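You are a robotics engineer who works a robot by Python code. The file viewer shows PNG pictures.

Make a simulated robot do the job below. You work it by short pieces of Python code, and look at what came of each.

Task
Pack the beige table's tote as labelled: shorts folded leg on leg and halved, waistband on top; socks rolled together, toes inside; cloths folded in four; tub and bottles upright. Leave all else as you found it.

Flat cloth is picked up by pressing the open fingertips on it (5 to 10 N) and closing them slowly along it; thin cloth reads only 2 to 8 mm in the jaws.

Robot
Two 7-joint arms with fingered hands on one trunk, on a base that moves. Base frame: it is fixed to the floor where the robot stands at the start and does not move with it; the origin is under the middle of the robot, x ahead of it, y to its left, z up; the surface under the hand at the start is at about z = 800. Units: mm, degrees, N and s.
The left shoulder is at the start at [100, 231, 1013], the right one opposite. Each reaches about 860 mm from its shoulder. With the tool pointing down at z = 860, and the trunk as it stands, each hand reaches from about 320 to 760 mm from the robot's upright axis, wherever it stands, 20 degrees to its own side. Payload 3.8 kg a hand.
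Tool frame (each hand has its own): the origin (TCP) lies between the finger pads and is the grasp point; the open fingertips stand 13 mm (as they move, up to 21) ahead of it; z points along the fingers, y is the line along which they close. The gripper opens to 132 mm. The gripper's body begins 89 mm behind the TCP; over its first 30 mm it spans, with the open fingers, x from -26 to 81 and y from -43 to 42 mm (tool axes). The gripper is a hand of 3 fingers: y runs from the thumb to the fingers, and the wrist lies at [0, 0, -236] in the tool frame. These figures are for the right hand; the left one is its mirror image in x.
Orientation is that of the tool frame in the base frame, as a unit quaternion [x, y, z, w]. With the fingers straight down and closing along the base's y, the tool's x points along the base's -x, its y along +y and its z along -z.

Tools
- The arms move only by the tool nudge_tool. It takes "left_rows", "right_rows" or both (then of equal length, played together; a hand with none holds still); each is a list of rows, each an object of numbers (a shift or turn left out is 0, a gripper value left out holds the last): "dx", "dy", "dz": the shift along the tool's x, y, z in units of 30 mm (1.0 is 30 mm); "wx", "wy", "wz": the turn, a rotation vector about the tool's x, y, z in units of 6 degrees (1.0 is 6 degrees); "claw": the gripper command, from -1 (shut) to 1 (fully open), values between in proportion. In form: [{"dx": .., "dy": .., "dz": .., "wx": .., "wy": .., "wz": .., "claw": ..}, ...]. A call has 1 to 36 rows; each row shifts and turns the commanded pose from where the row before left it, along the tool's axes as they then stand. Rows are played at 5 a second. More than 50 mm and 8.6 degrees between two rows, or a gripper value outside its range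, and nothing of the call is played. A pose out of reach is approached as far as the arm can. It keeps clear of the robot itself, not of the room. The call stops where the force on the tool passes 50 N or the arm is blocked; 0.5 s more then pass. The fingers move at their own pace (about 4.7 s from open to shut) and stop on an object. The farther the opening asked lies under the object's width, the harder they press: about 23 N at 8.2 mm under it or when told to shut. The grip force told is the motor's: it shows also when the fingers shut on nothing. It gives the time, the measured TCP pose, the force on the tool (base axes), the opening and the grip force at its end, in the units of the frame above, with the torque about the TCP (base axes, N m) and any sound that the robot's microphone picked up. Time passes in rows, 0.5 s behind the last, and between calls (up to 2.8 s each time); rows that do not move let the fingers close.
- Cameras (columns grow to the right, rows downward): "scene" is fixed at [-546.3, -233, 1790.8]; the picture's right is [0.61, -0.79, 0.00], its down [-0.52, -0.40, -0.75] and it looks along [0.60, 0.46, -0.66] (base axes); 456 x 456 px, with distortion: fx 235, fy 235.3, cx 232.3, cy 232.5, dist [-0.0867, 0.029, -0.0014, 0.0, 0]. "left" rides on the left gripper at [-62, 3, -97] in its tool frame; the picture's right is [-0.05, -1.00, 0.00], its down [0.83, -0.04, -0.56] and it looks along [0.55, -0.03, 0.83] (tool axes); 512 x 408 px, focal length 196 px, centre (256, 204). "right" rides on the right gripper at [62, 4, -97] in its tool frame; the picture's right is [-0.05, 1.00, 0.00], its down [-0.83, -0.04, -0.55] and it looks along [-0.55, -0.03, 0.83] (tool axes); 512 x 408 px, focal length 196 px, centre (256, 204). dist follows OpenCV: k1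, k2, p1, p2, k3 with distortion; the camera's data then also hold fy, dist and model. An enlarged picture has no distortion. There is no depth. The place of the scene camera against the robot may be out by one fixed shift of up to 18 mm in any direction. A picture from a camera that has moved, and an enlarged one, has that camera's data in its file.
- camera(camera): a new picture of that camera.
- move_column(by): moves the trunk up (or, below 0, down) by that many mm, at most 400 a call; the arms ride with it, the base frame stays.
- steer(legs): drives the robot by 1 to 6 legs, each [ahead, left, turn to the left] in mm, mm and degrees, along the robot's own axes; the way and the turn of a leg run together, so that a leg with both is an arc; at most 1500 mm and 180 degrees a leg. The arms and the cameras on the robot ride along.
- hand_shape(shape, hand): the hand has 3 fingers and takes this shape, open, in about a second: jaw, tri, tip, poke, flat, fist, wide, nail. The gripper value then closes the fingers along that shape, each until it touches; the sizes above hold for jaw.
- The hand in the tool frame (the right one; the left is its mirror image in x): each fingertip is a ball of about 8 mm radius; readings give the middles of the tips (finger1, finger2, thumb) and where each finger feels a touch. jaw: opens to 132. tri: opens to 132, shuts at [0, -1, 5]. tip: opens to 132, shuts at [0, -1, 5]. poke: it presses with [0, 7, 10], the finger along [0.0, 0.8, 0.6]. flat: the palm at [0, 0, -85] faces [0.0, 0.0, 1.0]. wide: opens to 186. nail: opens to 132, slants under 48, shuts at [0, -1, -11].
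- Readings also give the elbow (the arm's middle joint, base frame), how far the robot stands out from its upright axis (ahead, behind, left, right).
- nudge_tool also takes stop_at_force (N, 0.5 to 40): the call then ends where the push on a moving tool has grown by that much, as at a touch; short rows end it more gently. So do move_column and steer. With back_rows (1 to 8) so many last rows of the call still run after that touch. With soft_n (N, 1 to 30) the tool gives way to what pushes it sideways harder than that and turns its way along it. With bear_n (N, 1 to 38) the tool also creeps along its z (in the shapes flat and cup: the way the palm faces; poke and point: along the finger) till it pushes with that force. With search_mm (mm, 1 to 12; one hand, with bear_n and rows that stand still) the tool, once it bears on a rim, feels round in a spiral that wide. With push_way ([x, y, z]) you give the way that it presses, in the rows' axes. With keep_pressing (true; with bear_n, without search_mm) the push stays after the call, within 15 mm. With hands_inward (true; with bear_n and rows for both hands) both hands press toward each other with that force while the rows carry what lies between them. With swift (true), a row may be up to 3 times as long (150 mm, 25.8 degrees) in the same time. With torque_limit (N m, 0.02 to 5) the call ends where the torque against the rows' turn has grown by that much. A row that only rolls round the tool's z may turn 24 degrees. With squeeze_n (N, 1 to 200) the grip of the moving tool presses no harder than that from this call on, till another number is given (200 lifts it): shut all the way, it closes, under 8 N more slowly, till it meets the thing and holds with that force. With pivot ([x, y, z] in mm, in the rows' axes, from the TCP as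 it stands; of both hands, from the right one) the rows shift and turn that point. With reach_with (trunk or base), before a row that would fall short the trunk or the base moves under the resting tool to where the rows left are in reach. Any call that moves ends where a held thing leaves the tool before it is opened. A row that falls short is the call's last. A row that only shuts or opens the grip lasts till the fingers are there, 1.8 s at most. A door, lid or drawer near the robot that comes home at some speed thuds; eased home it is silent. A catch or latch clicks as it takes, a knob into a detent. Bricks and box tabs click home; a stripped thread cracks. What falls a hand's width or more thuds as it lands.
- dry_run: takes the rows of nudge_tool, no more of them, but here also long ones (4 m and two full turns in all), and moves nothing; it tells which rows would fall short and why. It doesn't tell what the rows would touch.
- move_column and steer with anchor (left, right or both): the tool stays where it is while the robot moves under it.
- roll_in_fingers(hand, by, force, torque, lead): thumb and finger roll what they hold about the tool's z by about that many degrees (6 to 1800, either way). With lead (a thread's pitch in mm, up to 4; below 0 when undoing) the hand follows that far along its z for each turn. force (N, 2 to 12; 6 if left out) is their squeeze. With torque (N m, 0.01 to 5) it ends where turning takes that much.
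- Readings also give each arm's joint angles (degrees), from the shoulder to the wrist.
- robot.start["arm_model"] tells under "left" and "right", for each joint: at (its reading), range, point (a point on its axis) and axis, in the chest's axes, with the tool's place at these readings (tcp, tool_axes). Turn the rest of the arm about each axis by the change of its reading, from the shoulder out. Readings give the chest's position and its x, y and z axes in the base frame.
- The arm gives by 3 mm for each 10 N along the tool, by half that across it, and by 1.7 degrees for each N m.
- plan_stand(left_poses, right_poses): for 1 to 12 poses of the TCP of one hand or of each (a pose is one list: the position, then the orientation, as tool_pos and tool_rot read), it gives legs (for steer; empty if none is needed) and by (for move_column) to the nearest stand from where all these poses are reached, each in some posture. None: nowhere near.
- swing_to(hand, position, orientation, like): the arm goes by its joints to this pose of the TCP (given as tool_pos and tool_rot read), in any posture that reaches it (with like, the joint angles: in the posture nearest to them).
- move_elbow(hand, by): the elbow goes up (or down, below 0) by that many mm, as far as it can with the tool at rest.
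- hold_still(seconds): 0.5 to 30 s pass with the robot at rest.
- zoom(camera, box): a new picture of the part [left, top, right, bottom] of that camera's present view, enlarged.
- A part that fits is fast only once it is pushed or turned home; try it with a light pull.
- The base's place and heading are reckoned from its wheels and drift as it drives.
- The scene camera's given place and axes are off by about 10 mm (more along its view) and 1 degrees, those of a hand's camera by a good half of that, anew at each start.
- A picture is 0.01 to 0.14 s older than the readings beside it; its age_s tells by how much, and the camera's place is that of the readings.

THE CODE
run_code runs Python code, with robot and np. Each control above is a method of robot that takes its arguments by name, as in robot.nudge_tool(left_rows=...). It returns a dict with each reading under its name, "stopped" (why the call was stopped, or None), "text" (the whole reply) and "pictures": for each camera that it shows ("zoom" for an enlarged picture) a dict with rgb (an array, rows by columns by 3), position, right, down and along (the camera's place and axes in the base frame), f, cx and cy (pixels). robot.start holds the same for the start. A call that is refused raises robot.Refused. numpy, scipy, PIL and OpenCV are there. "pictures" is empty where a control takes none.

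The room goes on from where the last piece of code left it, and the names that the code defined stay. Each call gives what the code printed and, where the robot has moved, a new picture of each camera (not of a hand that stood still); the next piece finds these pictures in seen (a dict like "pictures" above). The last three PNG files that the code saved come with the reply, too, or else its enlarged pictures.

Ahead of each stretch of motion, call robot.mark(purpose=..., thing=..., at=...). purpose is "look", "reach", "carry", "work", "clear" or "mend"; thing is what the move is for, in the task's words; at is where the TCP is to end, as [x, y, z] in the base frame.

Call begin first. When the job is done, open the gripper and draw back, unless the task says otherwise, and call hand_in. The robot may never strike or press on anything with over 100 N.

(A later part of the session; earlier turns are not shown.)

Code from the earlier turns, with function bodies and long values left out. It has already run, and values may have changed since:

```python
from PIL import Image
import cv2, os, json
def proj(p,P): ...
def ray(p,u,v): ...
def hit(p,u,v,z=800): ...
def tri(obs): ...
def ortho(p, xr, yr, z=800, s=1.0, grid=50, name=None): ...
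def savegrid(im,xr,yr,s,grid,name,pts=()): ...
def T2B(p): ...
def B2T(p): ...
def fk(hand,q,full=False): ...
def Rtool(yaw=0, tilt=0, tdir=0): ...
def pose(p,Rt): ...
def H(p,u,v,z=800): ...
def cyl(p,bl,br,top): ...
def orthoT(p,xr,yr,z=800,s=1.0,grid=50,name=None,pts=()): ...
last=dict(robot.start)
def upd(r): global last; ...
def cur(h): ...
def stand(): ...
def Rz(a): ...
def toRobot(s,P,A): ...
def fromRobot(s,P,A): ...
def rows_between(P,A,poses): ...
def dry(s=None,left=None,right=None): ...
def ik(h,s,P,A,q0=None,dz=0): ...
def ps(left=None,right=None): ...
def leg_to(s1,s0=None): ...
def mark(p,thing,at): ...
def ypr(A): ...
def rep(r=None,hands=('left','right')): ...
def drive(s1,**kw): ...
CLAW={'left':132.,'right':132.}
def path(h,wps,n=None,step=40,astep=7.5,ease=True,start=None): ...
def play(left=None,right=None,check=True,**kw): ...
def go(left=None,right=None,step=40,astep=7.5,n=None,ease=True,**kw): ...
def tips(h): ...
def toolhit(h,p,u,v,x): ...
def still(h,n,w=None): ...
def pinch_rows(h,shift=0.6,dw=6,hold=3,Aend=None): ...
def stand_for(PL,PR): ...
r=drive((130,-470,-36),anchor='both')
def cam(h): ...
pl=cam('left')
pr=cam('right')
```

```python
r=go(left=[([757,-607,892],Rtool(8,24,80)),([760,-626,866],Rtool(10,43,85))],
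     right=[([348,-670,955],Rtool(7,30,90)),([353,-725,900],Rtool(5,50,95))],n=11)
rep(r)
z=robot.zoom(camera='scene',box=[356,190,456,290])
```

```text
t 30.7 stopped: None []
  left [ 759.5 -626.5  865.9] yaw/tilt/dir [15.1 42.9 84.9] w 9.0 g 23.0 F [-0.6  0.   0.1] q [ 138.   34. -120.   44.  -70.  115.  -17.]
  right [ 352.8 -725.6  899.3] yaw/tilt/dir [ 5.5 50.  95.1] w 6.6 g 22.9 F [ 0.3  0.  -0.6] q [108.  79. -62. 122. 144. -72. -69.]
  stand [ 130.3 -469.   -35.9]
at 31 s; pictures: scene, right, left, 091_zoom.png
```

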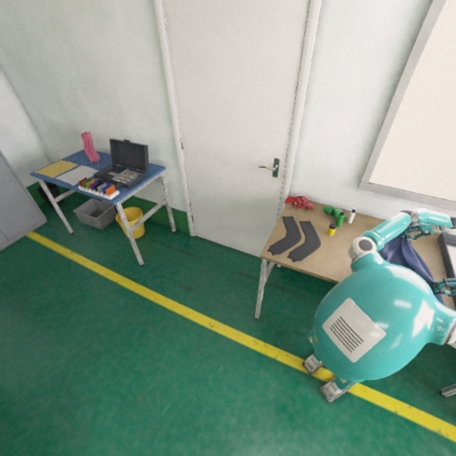

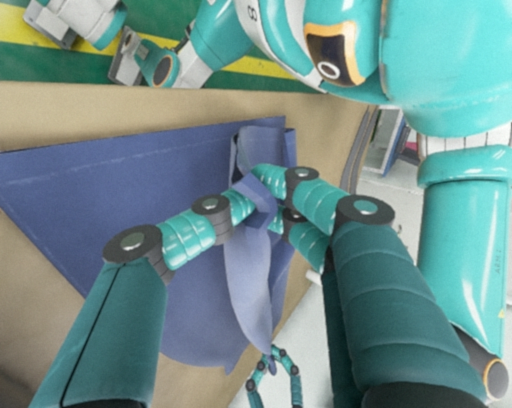

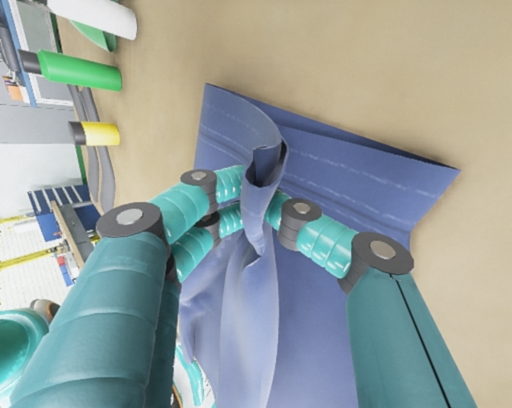

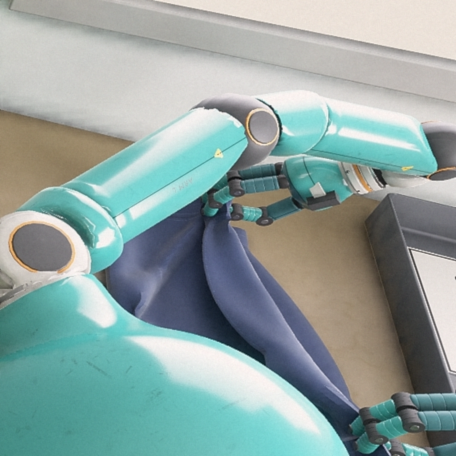

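```python
mark('work','shorts',[356,-758,836])
r=go(left=[([761,-636,850],Rtool(10,41,85)),([761,-641,834],Rtool(10,38,85))],
     right=[([355,-747,868],Rtool(4,42,95)),([356,-759,838],Rtool(3,35,95))],n=7)
rep(r)
z=robot.zoom(camera='scene',box=[366,210,456,300])
```

```text
t 32.7 stopped: None []
  left [ 762.2 -640.8  833.2] yaw/tilt/dir [13.9 38.3 85. ] w 9.0 g 23.5 F [-0.3 -0.1  0. ] q [ 135.   34. -118.   43.  -70.  110.  -16.]
  right [ 356.5 -758.1  838.9] yaw/tilt/dir [ 2.  35.  95.1] w 6.6 g 23.0 F [ 0.2  0.  -0.2] q [110.  79. -68. 124. 128. -72. -63.]
  stand [ 130.3 -469.   -35.9]
at 33 s; pictures: scene, right, left, 095_zoom.png
```

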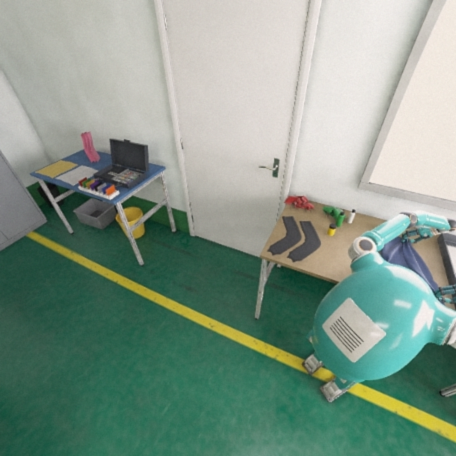

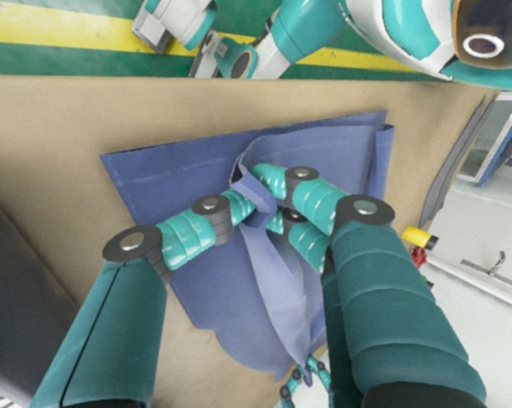

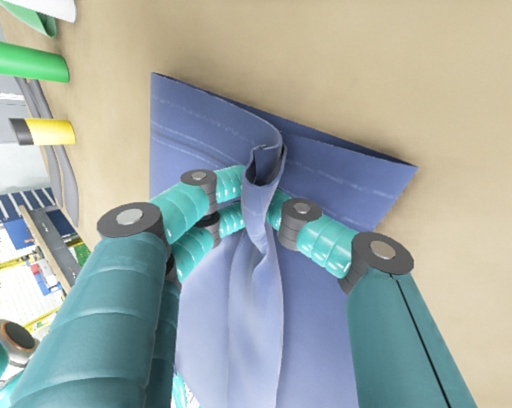

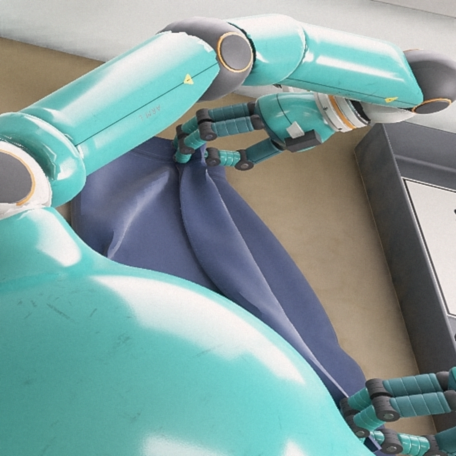

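```python
def openrows(h,w,n,keep='thumb',frac=1.0):
    P,A=cur(h); w0=last[h+'_gripper_width']; sg={'thumb':1,'fingers':-1,None:0}[keep]
    return [(P+A[:,1]*sg*frac*(w-w0)/2*i/n,A,w0+(w-w0)*i/n) for i in range(1,n+1)]
mark('clear','shorts',[356,-770,950])
oL=openrows('left',40,6,frac=0.6); oR=openrows('right',40,6,frac=0.6)
CLAW['left']=CLAW['right']=40.
pL=path('left',[([762,-665,848],Rtool(8,30,85),45),([755,-690,880],Rtool(5,15,85),50),([740,-670,960],Rtool(0),56)],n=10,start=oL[-1][:2])
pR=path('right',[([356,-772,855],Rtool(3,25,95),45),([356,-785,890],Rtool(2,10,95),50),([350,-760,970],Rtool(0),56)],n=10,start=oR[-1][:2])
r=play(left=oL+pL,right=oR+pR); rep(r)
z=robot.zoom(camera='scene',box=[366,210,456,300])
```

```text
t 36.4 stopped: None []
  left [ 740.  -670.1  960.9] yaw/tilt/dir [ 0.2  0.1 -6. ] w 55.2 g 0.2 F [ 0.3 -0.2 -0.1] q [ 150.   60. -104.   69.  -61.   94.  -17.]
  right [ 349.3 -760.5  969.9] yaw/tilt/dir [ 0.2  0.3 57.4] w 54.2 g 0.1 F [ 0.  -0.1 -0.3] q [143.  68. -67. 124. 125. -98. -33.]
  stand [ 130.3 -469.1  -35.9]
at 36 s; pictures: scene, right, left, 099_zoom.png
```

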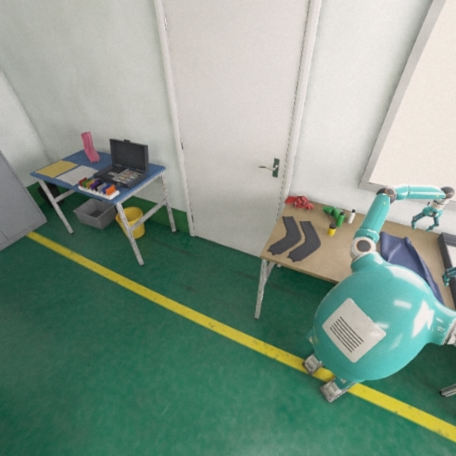

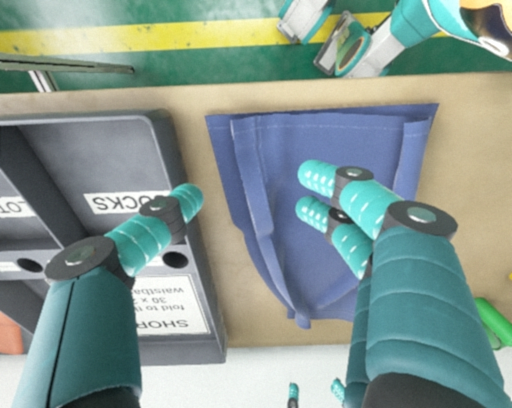

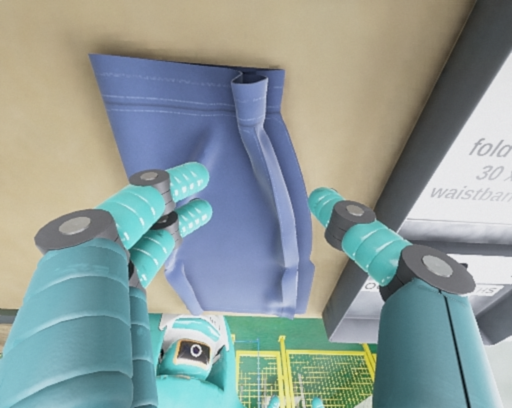

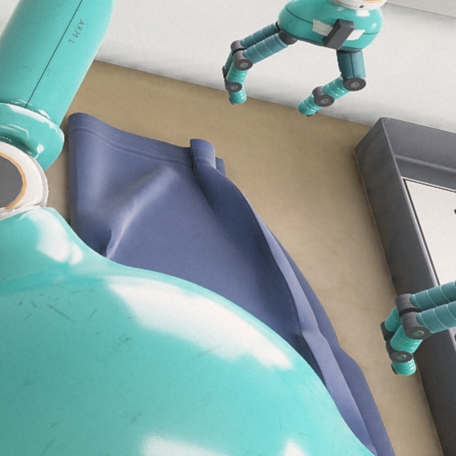

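```python
P5=dict(seen)
a=robot.zoom(camera='right',box=[190,90,450,340])['pictures']['zoom']
Image.fromarray(a['rgb'][::-1,::-1]).resize((1024,816),Image.LANCZOS).save('a.png')
b=robot.zoom(camera='left',box=[80,40,340,330])['pictures']['zoom']
Image.fromarray(b['rgb']).resize((1024,816),Image.LANCZOS).save('b.png')
i1=orthoT(a,(270,870),(-900,-450),z=815,s=1.4); i2=orthoT(b,(270,870),(-900,-450),z=815,s=1.4)
savegrid(i1,(270,870),(-900,-450),1.4,50,'t1.png');savegrid(i2,(270,870),(-900,-450),1.4,50,'t2.png')
def side(names,out):
    ims=[Image.open(n).convert('RGB') for n in names]; W=sum(i.width for i in ims); Hh=max(i.height for i in ims)
    o=Image.new('RGB',(W,Hh)); x=0
    for i in ims: o.paste(i,(x,0)); x+=i.width
    for n in names: os.remove(n)
    o.save(out)
side(['t1.png','t2.png'],'o1.png')
```

```text
at 36 s; pictures: a.png, b.png, o1.png
```

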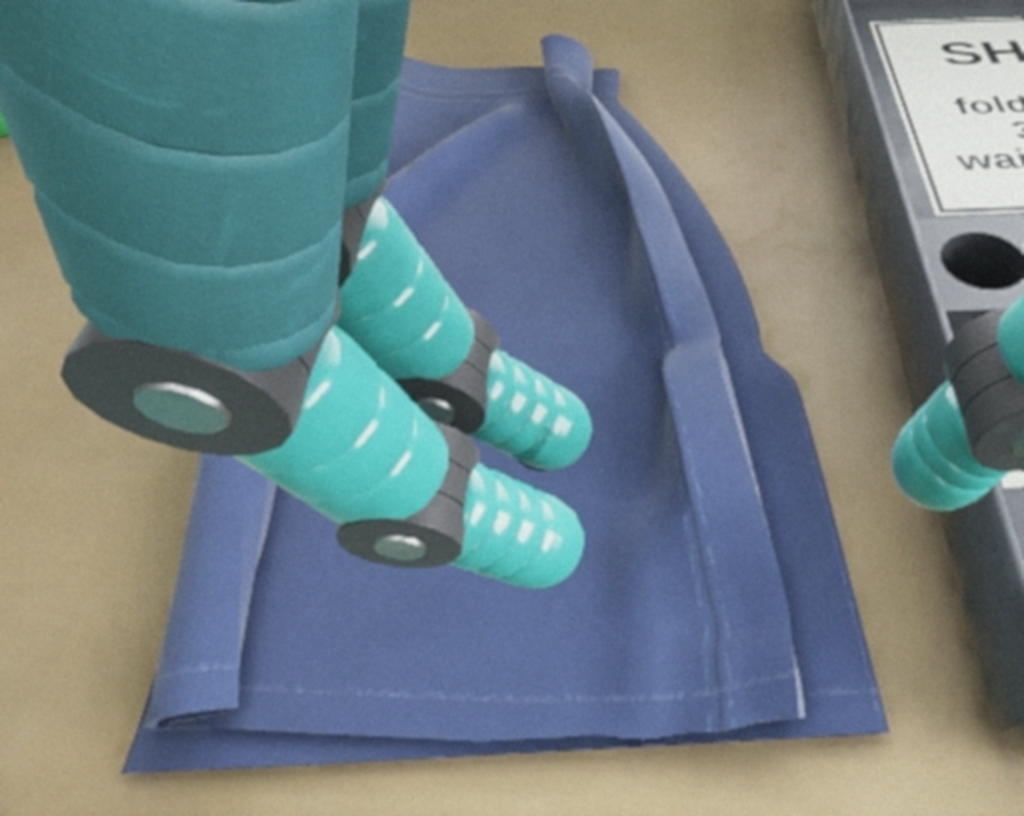

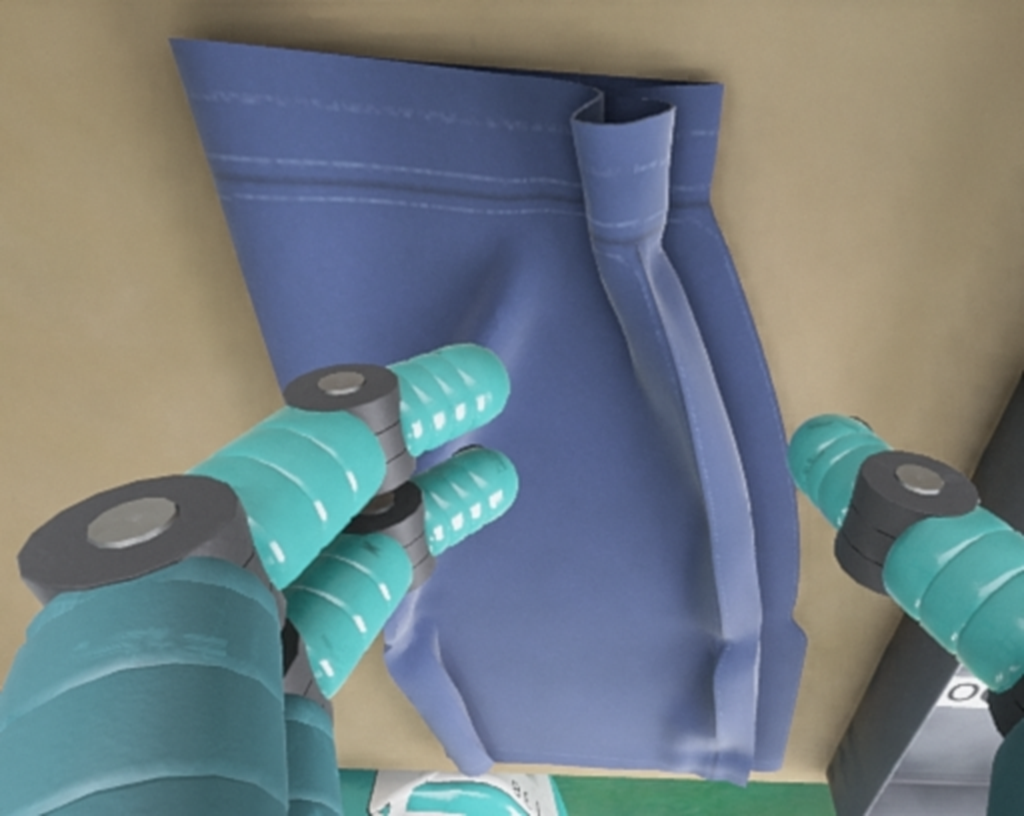

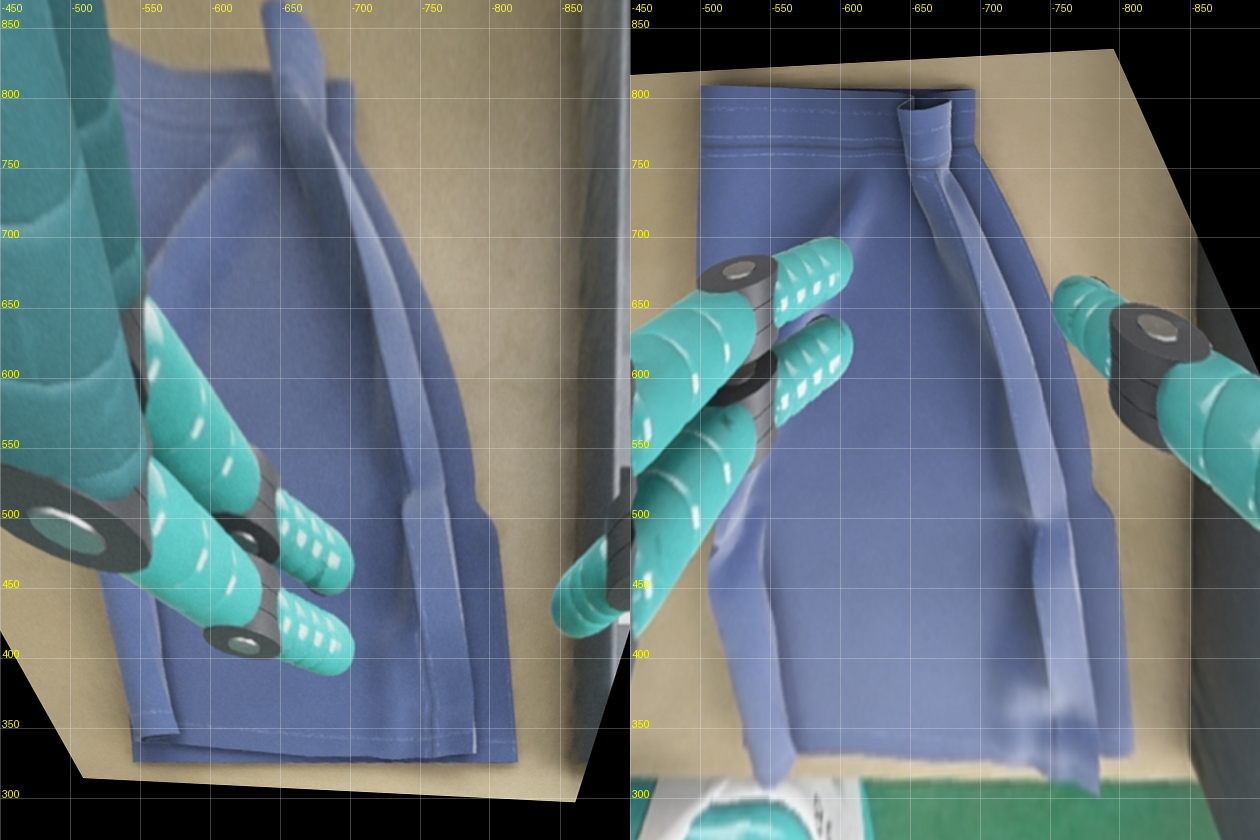

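```python
mark('work','shorts',[455,-805,829])
AL=Rtool(-70);AR=Rtool(-82)
pL=path('left',[([712,-625,880],Rtool(-58),100),([706,-628,832],AL,104)],n=13)
pR=path('right',[([430,-700,880],Rtool(-68),100),([446,-695,832],AR,104)],n=13)
CLAW['left']=CLAW['right']=104.
qL=path('left',[([710,-645,829],AL),([728,-722,828],AL)],n=9,start=pL[-1][:2])
qR=path('right',[([448,-715,829],AR),([455,-803,828],AR)],n=9,start=pR[-1][:2])
r=play(left=pL+qL,right=pR+qR); rep(r)
z=robot.zoom(camera='scene',box=[366,210,456,300])
```

```text
t 41.1 stopped: None []
  left [ 726.5 -721.4  828.3] yaw/tilt/dir [ -70.     0.3 -176.2] w 104.4 g 0.0 F [0.1 0.  0.1] q [134.  53. -98.  71. -70.  83. -80.]
  right [ 455.2 -803.3  828.4] yaw/tilt/dir [-81.9   0.2 -92.1] w 104.2 g 0.1 F [0.  0.1 0. ] q [139.  59. -94. 112. 107. -78.  35.]
  stand [ 130.3 -469.   -35.9]
at 41 s; pictures: scene, right, left, 105_zoom.png
```

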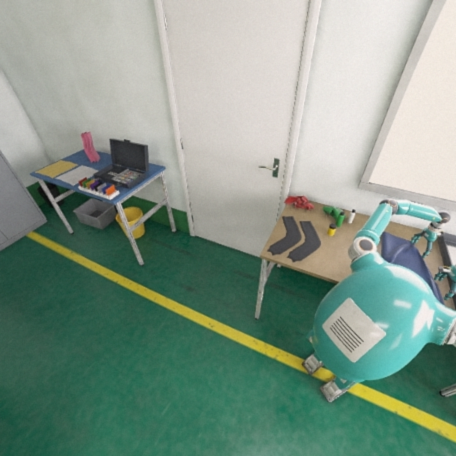

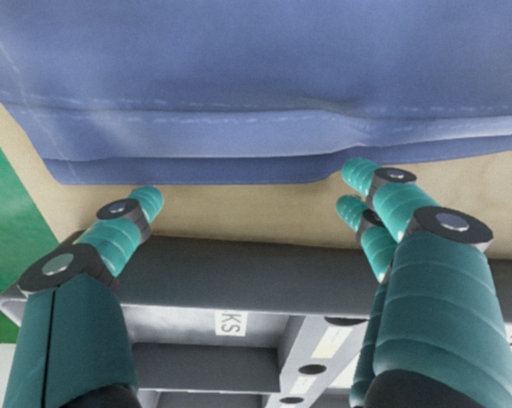

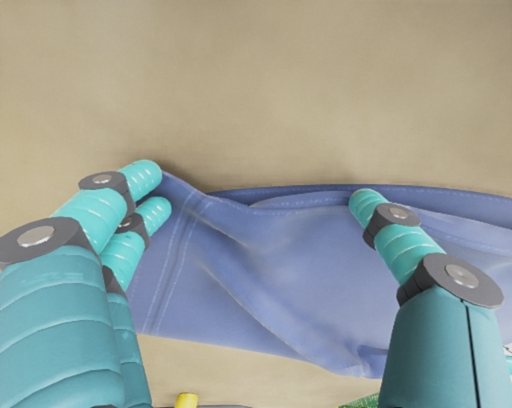

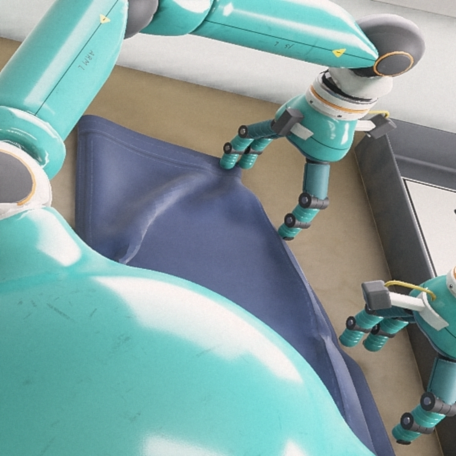

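```python
s3=(110,-610,0)
def ride(s1,P,A):
    """pose now that will be (P,A) after driving to s1"""
    return fromRobot(stand(),*toRobot(s1,P,A))
gl=ride(s3,[660,-490,965],Rtool(45)); gr=ride(s3,[600,-760,965],Rtool(45))
print(gl[0],gr[0])
mark('reach','shorts',[775,-680,830])
r=go(left=[([726,-715,870],Rtool(-65),100),(gl[0],gl[1],66)],right=[([455,-795,880],Rtool(-75),100),(gr[0],gr[1],66)]); rep(r)
r=drive(s3); rep(r)
```

```text
[ 646.2 -694.3  965. ] [ 439.2 -877.8  965. ]
t 44.4 stopped: None []
  left [ 647.  -693.6  964.8] yaw/tilt/dir [ 9.1  0.3 43.4] w 64.8 g 0.1 F [ 0.3  0.  -0.4] q [ 156.   58. -105.   84.  -57.   90.    7.]
  right [ 438.6 -878.4  965.7] yaw/tilt/dir [  9.1   0.2 178.4] w 65.2 g 0.1 F [ 0.1  0.  -0.1] q [ 139.   68.  -75.  100.  114. -102.  -69.]
  stand [ 130.3 -469.   -35.9]
t 46.6 stopped: None []
  left [ 658.5 -476.3  964.6] yaw/tilt/dir [45.9  0.3 80.2] w 65.6 g 0.0 F [-0.1  0.1  0.1] q [ 156.   58. -105.   84.  -57.   90.    7.]
  right [ 602.5 -747.6  965.3] yaw/tilt/dir [  45.9    0.3 -136.7] w 65.2 g 0.2 F [ 0.   0.1 -0.1] q [ 139.   67.  -75.  100.  114. -102.  -69.]
  stand [ 110.6 -613.     1.1]
at 47 s; pictures: scene, right, left
```

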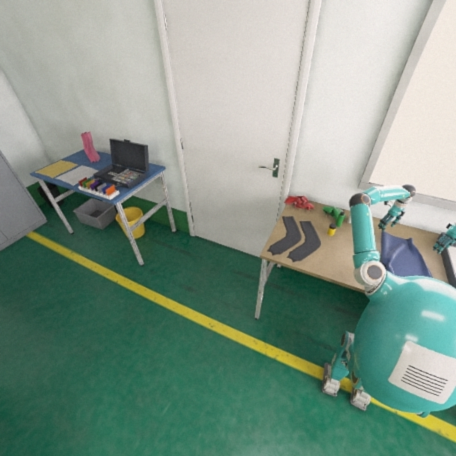

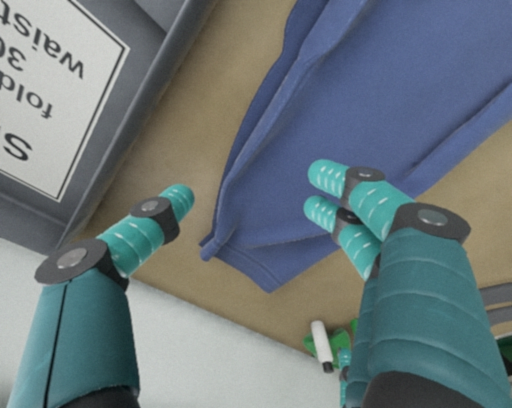

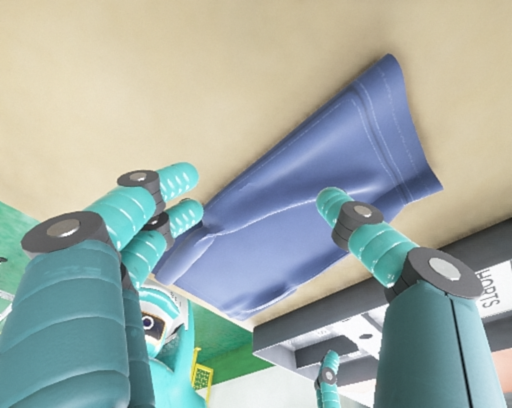

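```python
P6=dict(seen)
def two(pa,pb,xr,yr,z,s,name='o1.png',grid=50,pts=()):
    orthoT(pa,xr,yr,z=z,s=s,grid=grid,name='t1.png',pts=pts);orthoT(pb,xr,yr,z=z,s=s,grid=grid,name='t2.png',pts=pts);side(['t1.png','t2.png'],name)
a=robot.zoom(camera='right',box=[170,140,370,300])['pictures']['zoom']
Image.fromarray(a['rgb'][::-1,::-1]).resize((1024,816),Image.LANCZOS).save('a.png')
two(P6['left'],P6['right'],(270,870),(-900,-450),812,1.4)
for nm,l,r_ in [('fold corner',(391,53),(270,293)),('seam corner',(443,189),(205,261))]:
    X,e=tri([(P6['left'],*l),(P6['right'],*r_)]);print(nm,B2T(X),e)
```

```text
fold corner [ 813.9 -505.2  820.8] [4.5965328931136265, 4.596532893113612]
seam corner [ 798.2 -676.4  846. ] [2.3187693402753995, 2.318769340275407]
at 47 s; pictures: a.png, o1.png
```

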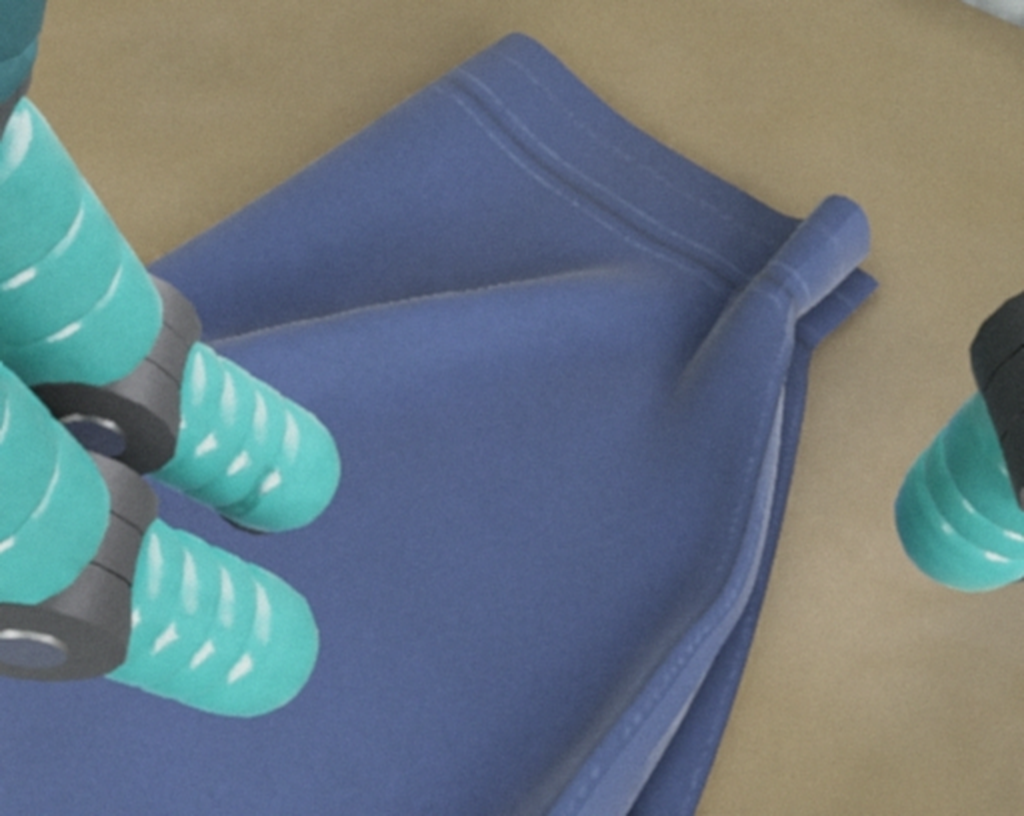

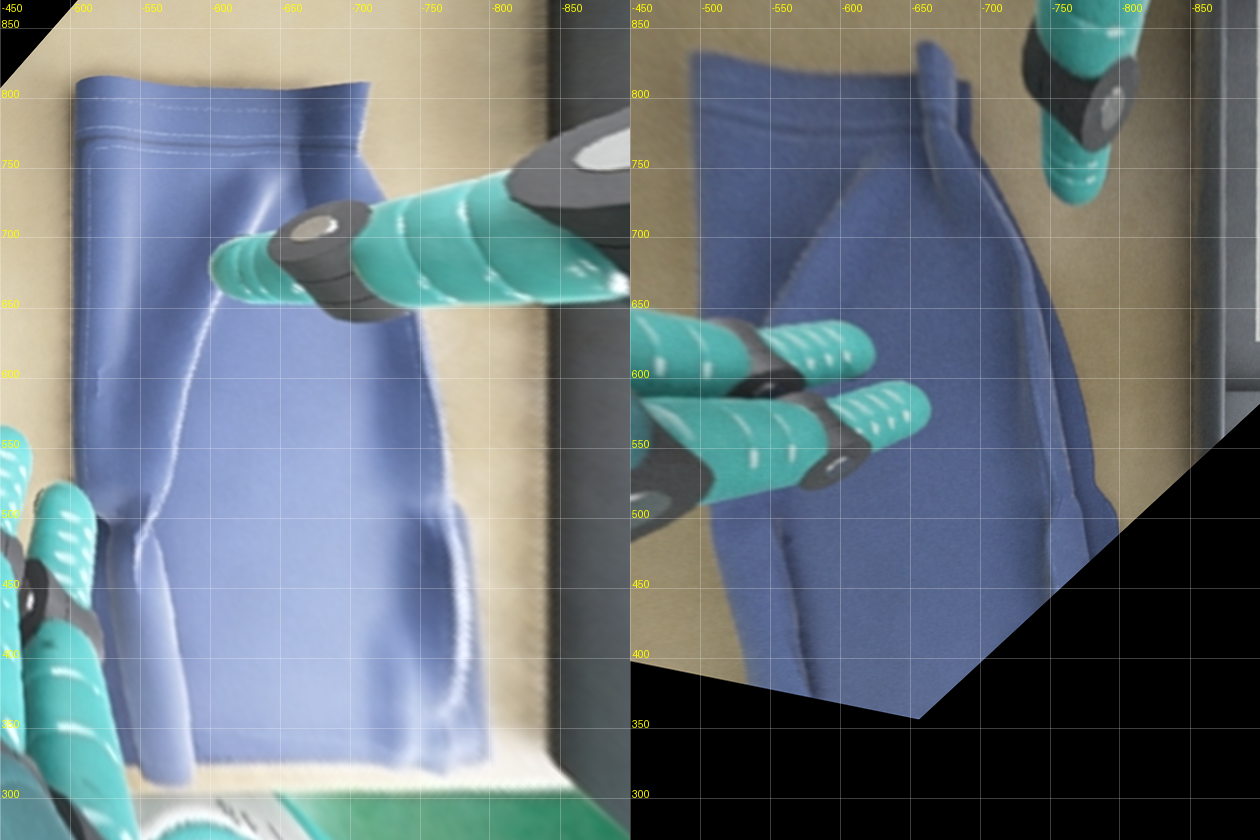

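```python
mark('reach','shorts',[400,-762,838])
r=go(left=[([655,-640,930],Rtool(28),56),([650,-722,890],Rtool(18),52)],right=[([470,-765,930],Rtool(20),56),([400,-760,890],Rtool(6),52)]); rep(r)
```

```text
DRY: right hand would fall short: row 7 (row 7: joint 4 at its end (1 is at the shoulder); short by 6.0 mm and 1.0 degrees; another posture of the arm reaches the last pose; with reach_with the robot looks for a place from which the rows are in reach)
left fingertips at the last pose, as now bent (base frame): [[778.0, -526.0, 885.0], [758.0, -538.0, 885.0], [810.0, -603.0, 886.0]]
right fingertips at the last pose, as now bent (base frame): [[529.0, -622.0, 885.0], [552.0, -616.0, 885.0], [566.0, -698.0, 886.0]]
Traceback (most recent call last):
  File "code31", line 3, in <module>
    r=go(left=[([655,-640,930],Rtool(28),56),([650,-722,890],Rtool(18),52)],right=[([470,-765,930],Rtool(20),56),([400,-760,890],Rtool(6),52)]); rep(r)
  File "code13", line 43, in go
    if n<=36: return play(**Pp,**kw)
                     ~~~~^^^^^^^^^^^
  File "code13", line 32, in play
    if 'every row is in reach' not in t: print('DRY:',t); raise RuntimeError('not in reach')
                                                          ^^^^^^^^^^^^^^^^^^^^^^^^^^^^^^^^^^
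RuntimeError: not in reach
at 47 s; pictures: scene
```

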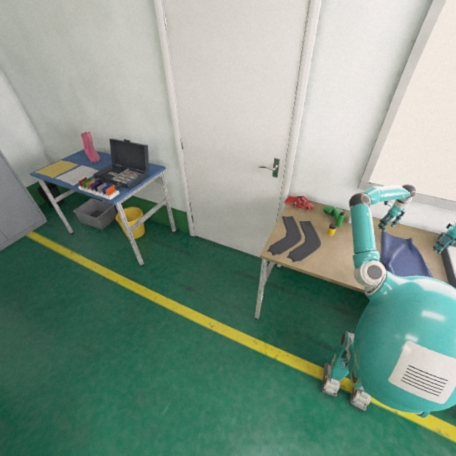

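```python
P7=dict(seen)
orthoT(P7['left'],(500,830),(-880,-600),z=828,s=2.2,grid=25,name='t1.png',pts=tips('left'))
orthoT(P7['right'],(290,620),(-880,-600),z=828,s=2.2,grid=25,name='t2.png',pts=tips('right'))
side(['t1.png','t2.png'],'o1.png')
a=robot.zoom(camera='right',box=[130,90,380,290])['pictures']['zoom']
Image.fromarray(a['rgb'][::-1,::-1]).resize((1024,816),Image.LANCZOS).save('a.png')
```

```text
at 47 s; pictures: o1.png, a.png
```

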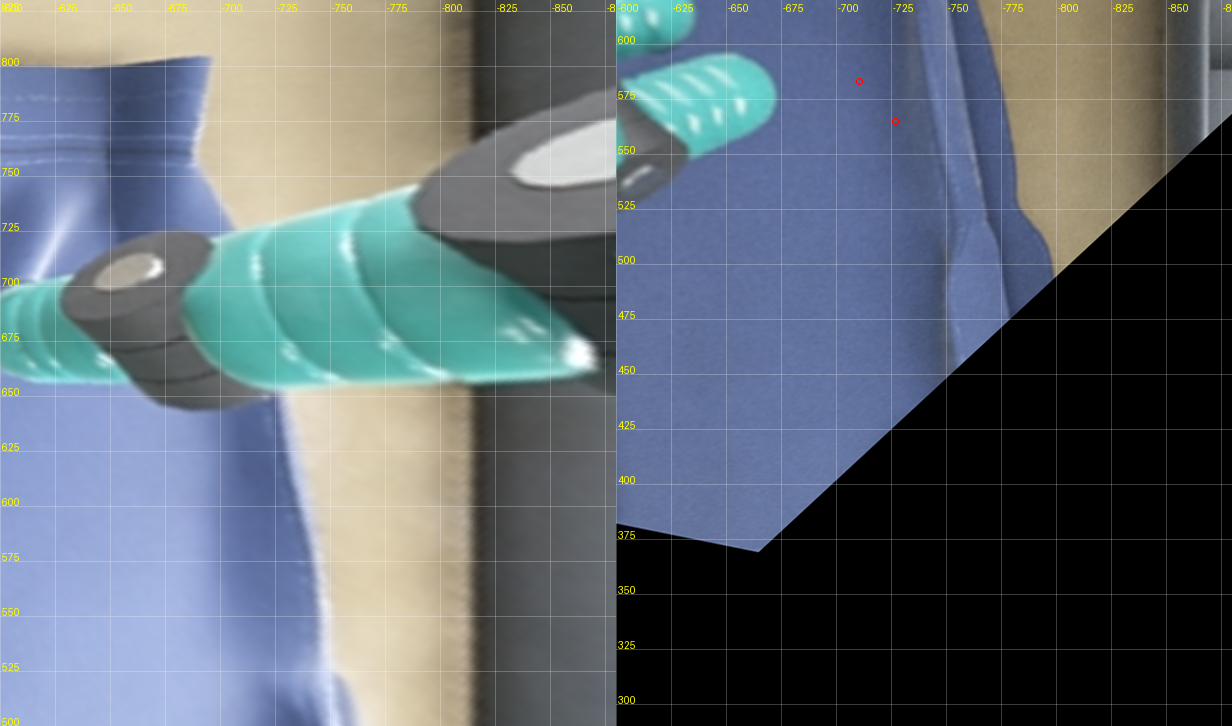

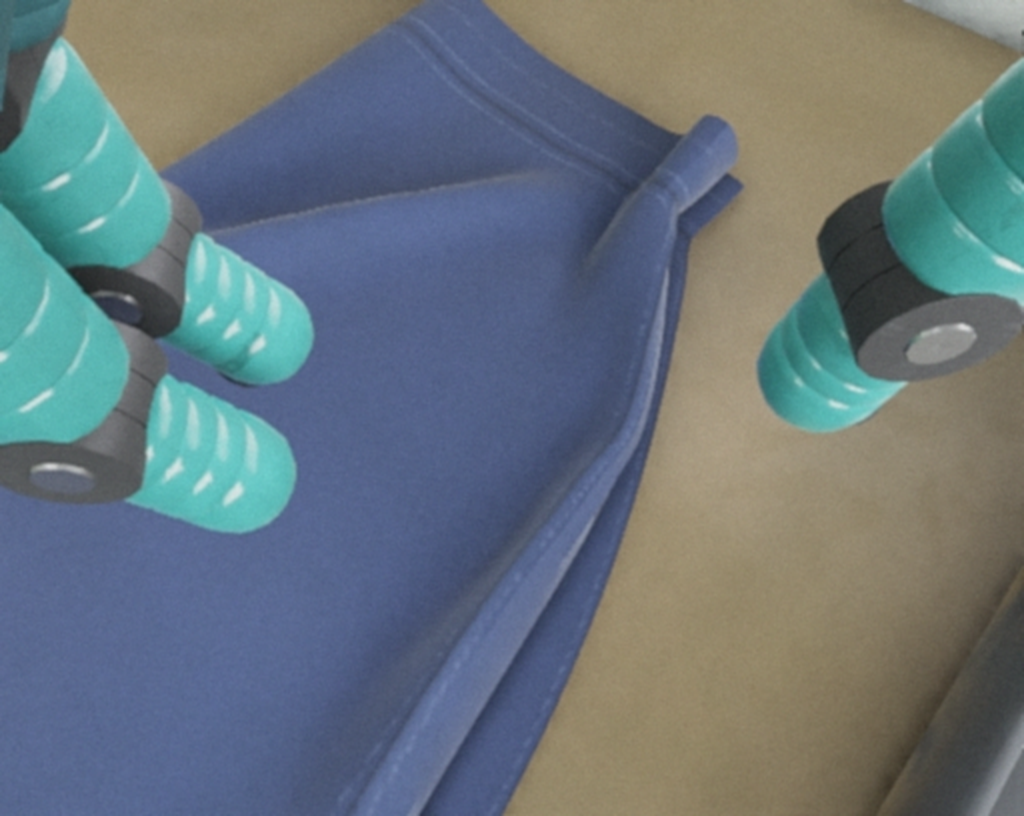

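```python
mark('reach','shorts',[432,-760,838])
r=go(left=[([660,-640,930],Rtool(28),56),([660,-718,885],Rtool(18),52)],right=[([490,-762,925],Rtool(20),56),([432,-758,885],Rtool(6),52)]); rep(r)
P7={h:cam(h) for h in ('left','right')}
orthoT(P7['left'],(500,830),(-880,-600),z=828,s=2.2,grid=25,name='t1.png',pts=tips('left'))
orthoT(P7['right'],(290,620),(-880,-600),z=828,s=2.2,grid=25,name='t2.png',pts=tips('right'))
side(['t1.png','t2.png'],'o1.png')
```

```text
t 48.7 stopped: None []
  left [ 660.2 -718.2  884.9] yaw/tilt/dir [17.7  0.3 29.3] w 52.0 g 0.1 F [0.1 0.1 0.1] q [147.  19. -98.  54. -59.  86. -11.]
  right [ 431.7 -758.8  884.9] yaw/tilt/dir [   6.     0.2 -138.1] w 51.6 g 0.0 F [ 0.2 -0.1 -0.1] q [140.  80. -77. 142. 118. -86.  -3.]
  stand [ 110.6 -613.3    1.1]
at 49 s; pictures: scene, right, left, o1.png
```

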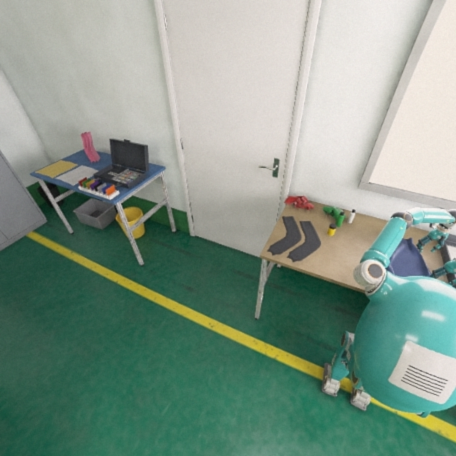

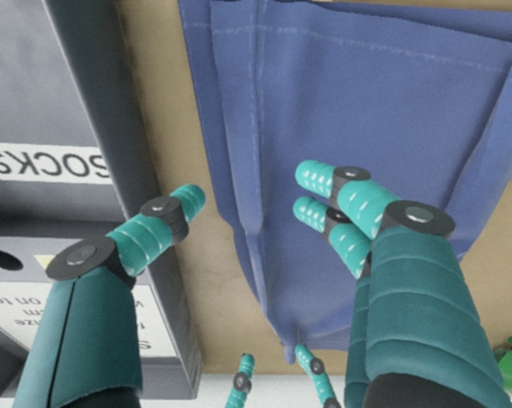

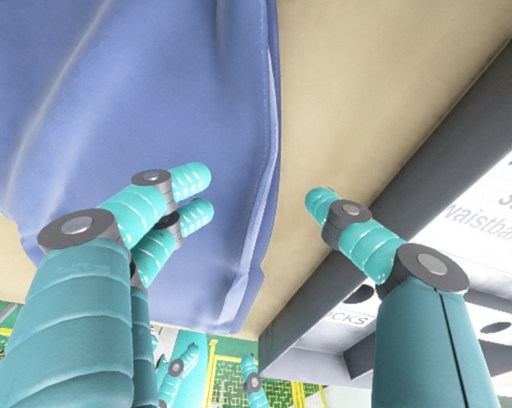

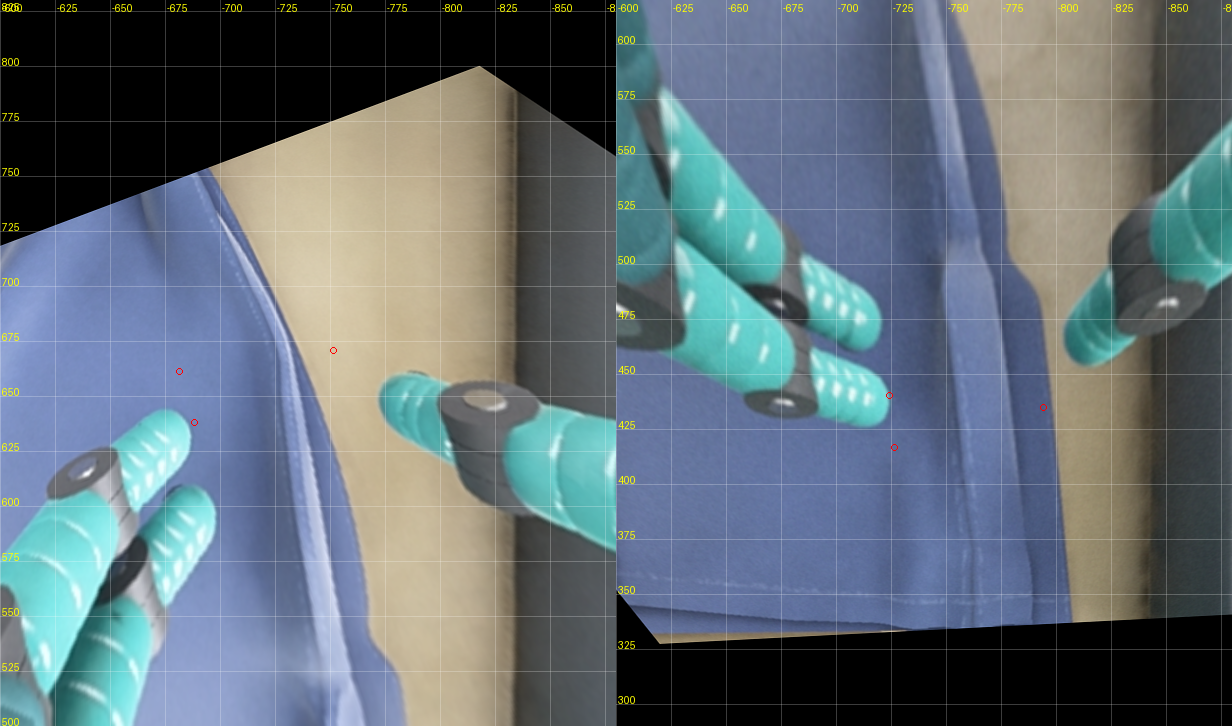

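```python
mark('reach','shorts',[432,-764,827])
AR=Rtool(6)
r=go(left=[([720,-600,900],Rtool(55),52),([770,-540,895],Rtool(88),52)],right=[([432,-762,850],AR,46),([432,-763,826.5],AR,44)],n=10); rep(r)
mark('work','shorts',[432,-805,848])
r=play(right=pinch_rows('right',shift=0.8,hold=2)); rep(r,['right'])
```

```text
DRY: right hand would fall short: row 8, 10 (row 8: joint 4, 6 at its end (1 is at the shoulder); short by 5.0 mm and 0.0 degrees; another posture of the arm reaches the last pose; with reach_with the robot looks for a place from which the rows are in reach)
left fingertips at the last pose, as now bent (base frame): [[830.0, -358.0, 889.0], [834.0, -382.0, 889.0], [901.0, -357.0, 889.0]]
right fingertips at the last pose, as now bent (base frame): [[563.0, -624.0, 821.0], [586.0, -617.0, 821.0], [596.0, -686.0, 822.0]]
Traceback (most recent call last):
  File "code34", line 4, in <module>
    r=go(left=[([720,-600,900],Rtool(55),52),([770,-540,895],Rtool(88),52)],right=[([432,-762,850],AR,46),([432,-763,826.5],AR,44)],n=10); rep(r)
  File "code13", line 43, in go
    if n<=36: return play(**Pp,**kw)
                     ~~~~^^^^^^^^^^^
  File "code13", line 32, in play
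    if 'every row is in reach' not in t: print('DRY:',t); raise RuntimeError('not in reach')
                                                          ^^^^^^^^^^^^^^^^^^^^^^^^^^^^^^^^^^
RuntimeError: not in reach
at 49 s; pictures: scene
```

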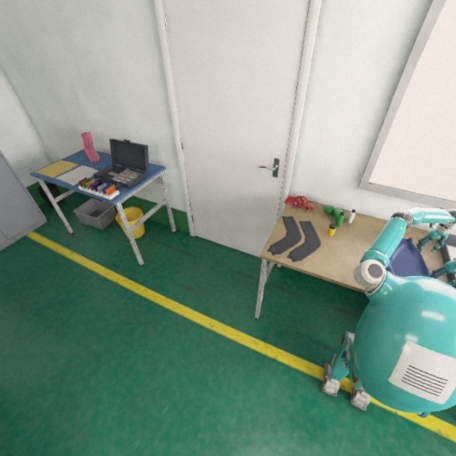

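```python
AR=Rtool(6,8,186)
mark('reach','shorts',[442,-764,828])
r=go(left=[([720,-600,900],Rtool(55),52),([770,-540,895],Rtool(88),52)],right=[([440,-762,850],AR,46),([442,-762,827.5],AR,44)],n=10); rep(r)
mark('work','shorts',[442,-805,848])
r=play(right=pinch_rows('right',shift=0.8,hold=2)); rep(r,['right'])
```

```text
t 51.1 stopped: None []
  left [ 768.7 -539.4  893.7] yaw/tilt/dir [  88.2    0.5 -115.5] w 52.0 g 0.1 F [0.1 0.  0.1] q [ 144.   33. -109.   44.  -54.   89.   33.]
  right [ 442.4 -761.3  827.1] yaw/tilt/dir [   6.1    7.7 -174.5] w 44.8 g 0.1 F [0. 0. 0.] q [131.  77. -84. 138. 112. -83.  -8.]
  stand [ 110.6 -613.3    1.1]
t 53.5 stopped: None []
  right [ 444.2 -779.   827.2] yaw/tilt/dir [   6.2    7.6 -173.5] w 0.0 g 0.0 F [-0.2  0.1  0.2] q [130.  81. -83. 139. 112. -84. -11.]
  stand [ 110.6 -613.3    1.1]
at 53 s; pictures: scene, right, left
```

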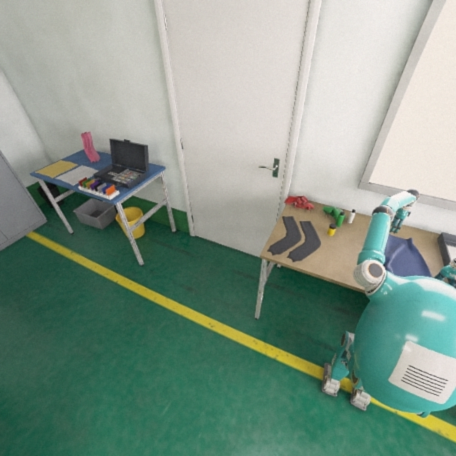

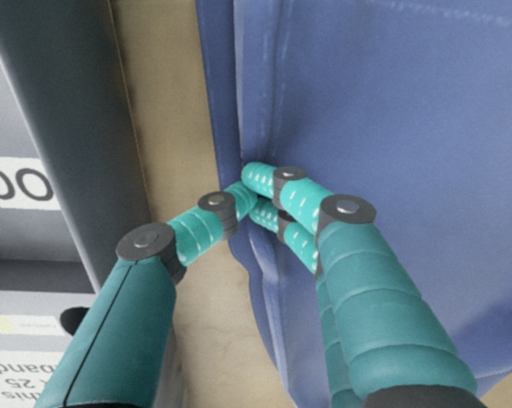

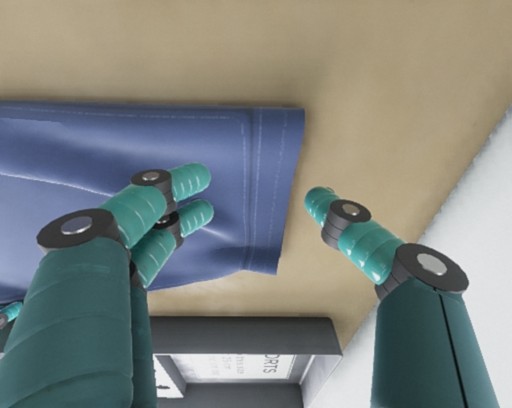

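```python
mark('mend','shorts',[445,-775,822])
AR=Rtool(6,4,186)
r=go(right=[([446,-765,845],AR),([448,-720,845],AR),([448,-708,829],AR)],n=6)
P,A=cur('right')
rows=[(P,A)]*5+[(P+np.array([0,-5.5*i,0]),A) for i in range(1,11)]
r=play(right=rows,bear_n=2,check=False); rep(r,['right']); print([l for l in r['text'].split('\n') if 'touch' in l or 'mean' in l])
```

```text
t 58.9 stopped: None []
  right [ 448.2 -763.   819.1] yaw/tilt/dir [   5.7    4.2 -177. ] w 0.0 g 23.1 F [0.1 1.2 1.5] q [130.  78. -83. 140. 108. -81.  -6.]
  stand [ 110.6 -613.3    1.1]
[]
at 59 s; pictures: scene, right
```

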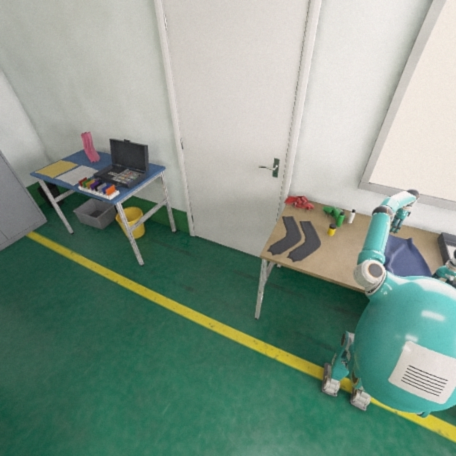

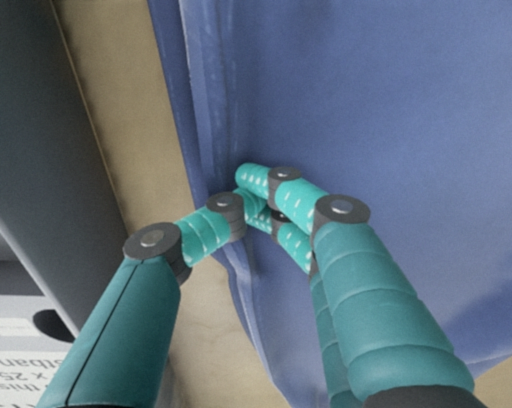

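```python
mark('reach','shorts',[780,-675,830])
r=go(right=[([452,-762,860],Rtool(6,4,186),10),([500,-735,960],Rtool(25),45)],n=8); rep(r,['right'])
pr=cam('right'); pl=cam('left')
two(pl,pr,(270,870),(-900,-450),812,1.4)
```

```text
t 62.5 stopped: None []
  right [ 499.8 -734.7  959.9] yaw/tilt/dir [ 24.9   0.2 141.3] w 44.2 g 0.0 F [-0.1  0.  -0.1] q [142.  72. -72. 121. 122. -98. -31.]
  stand [ 110.6 -613.3    1.1]
at 62 s; pictures: scene, right, o1.png
```

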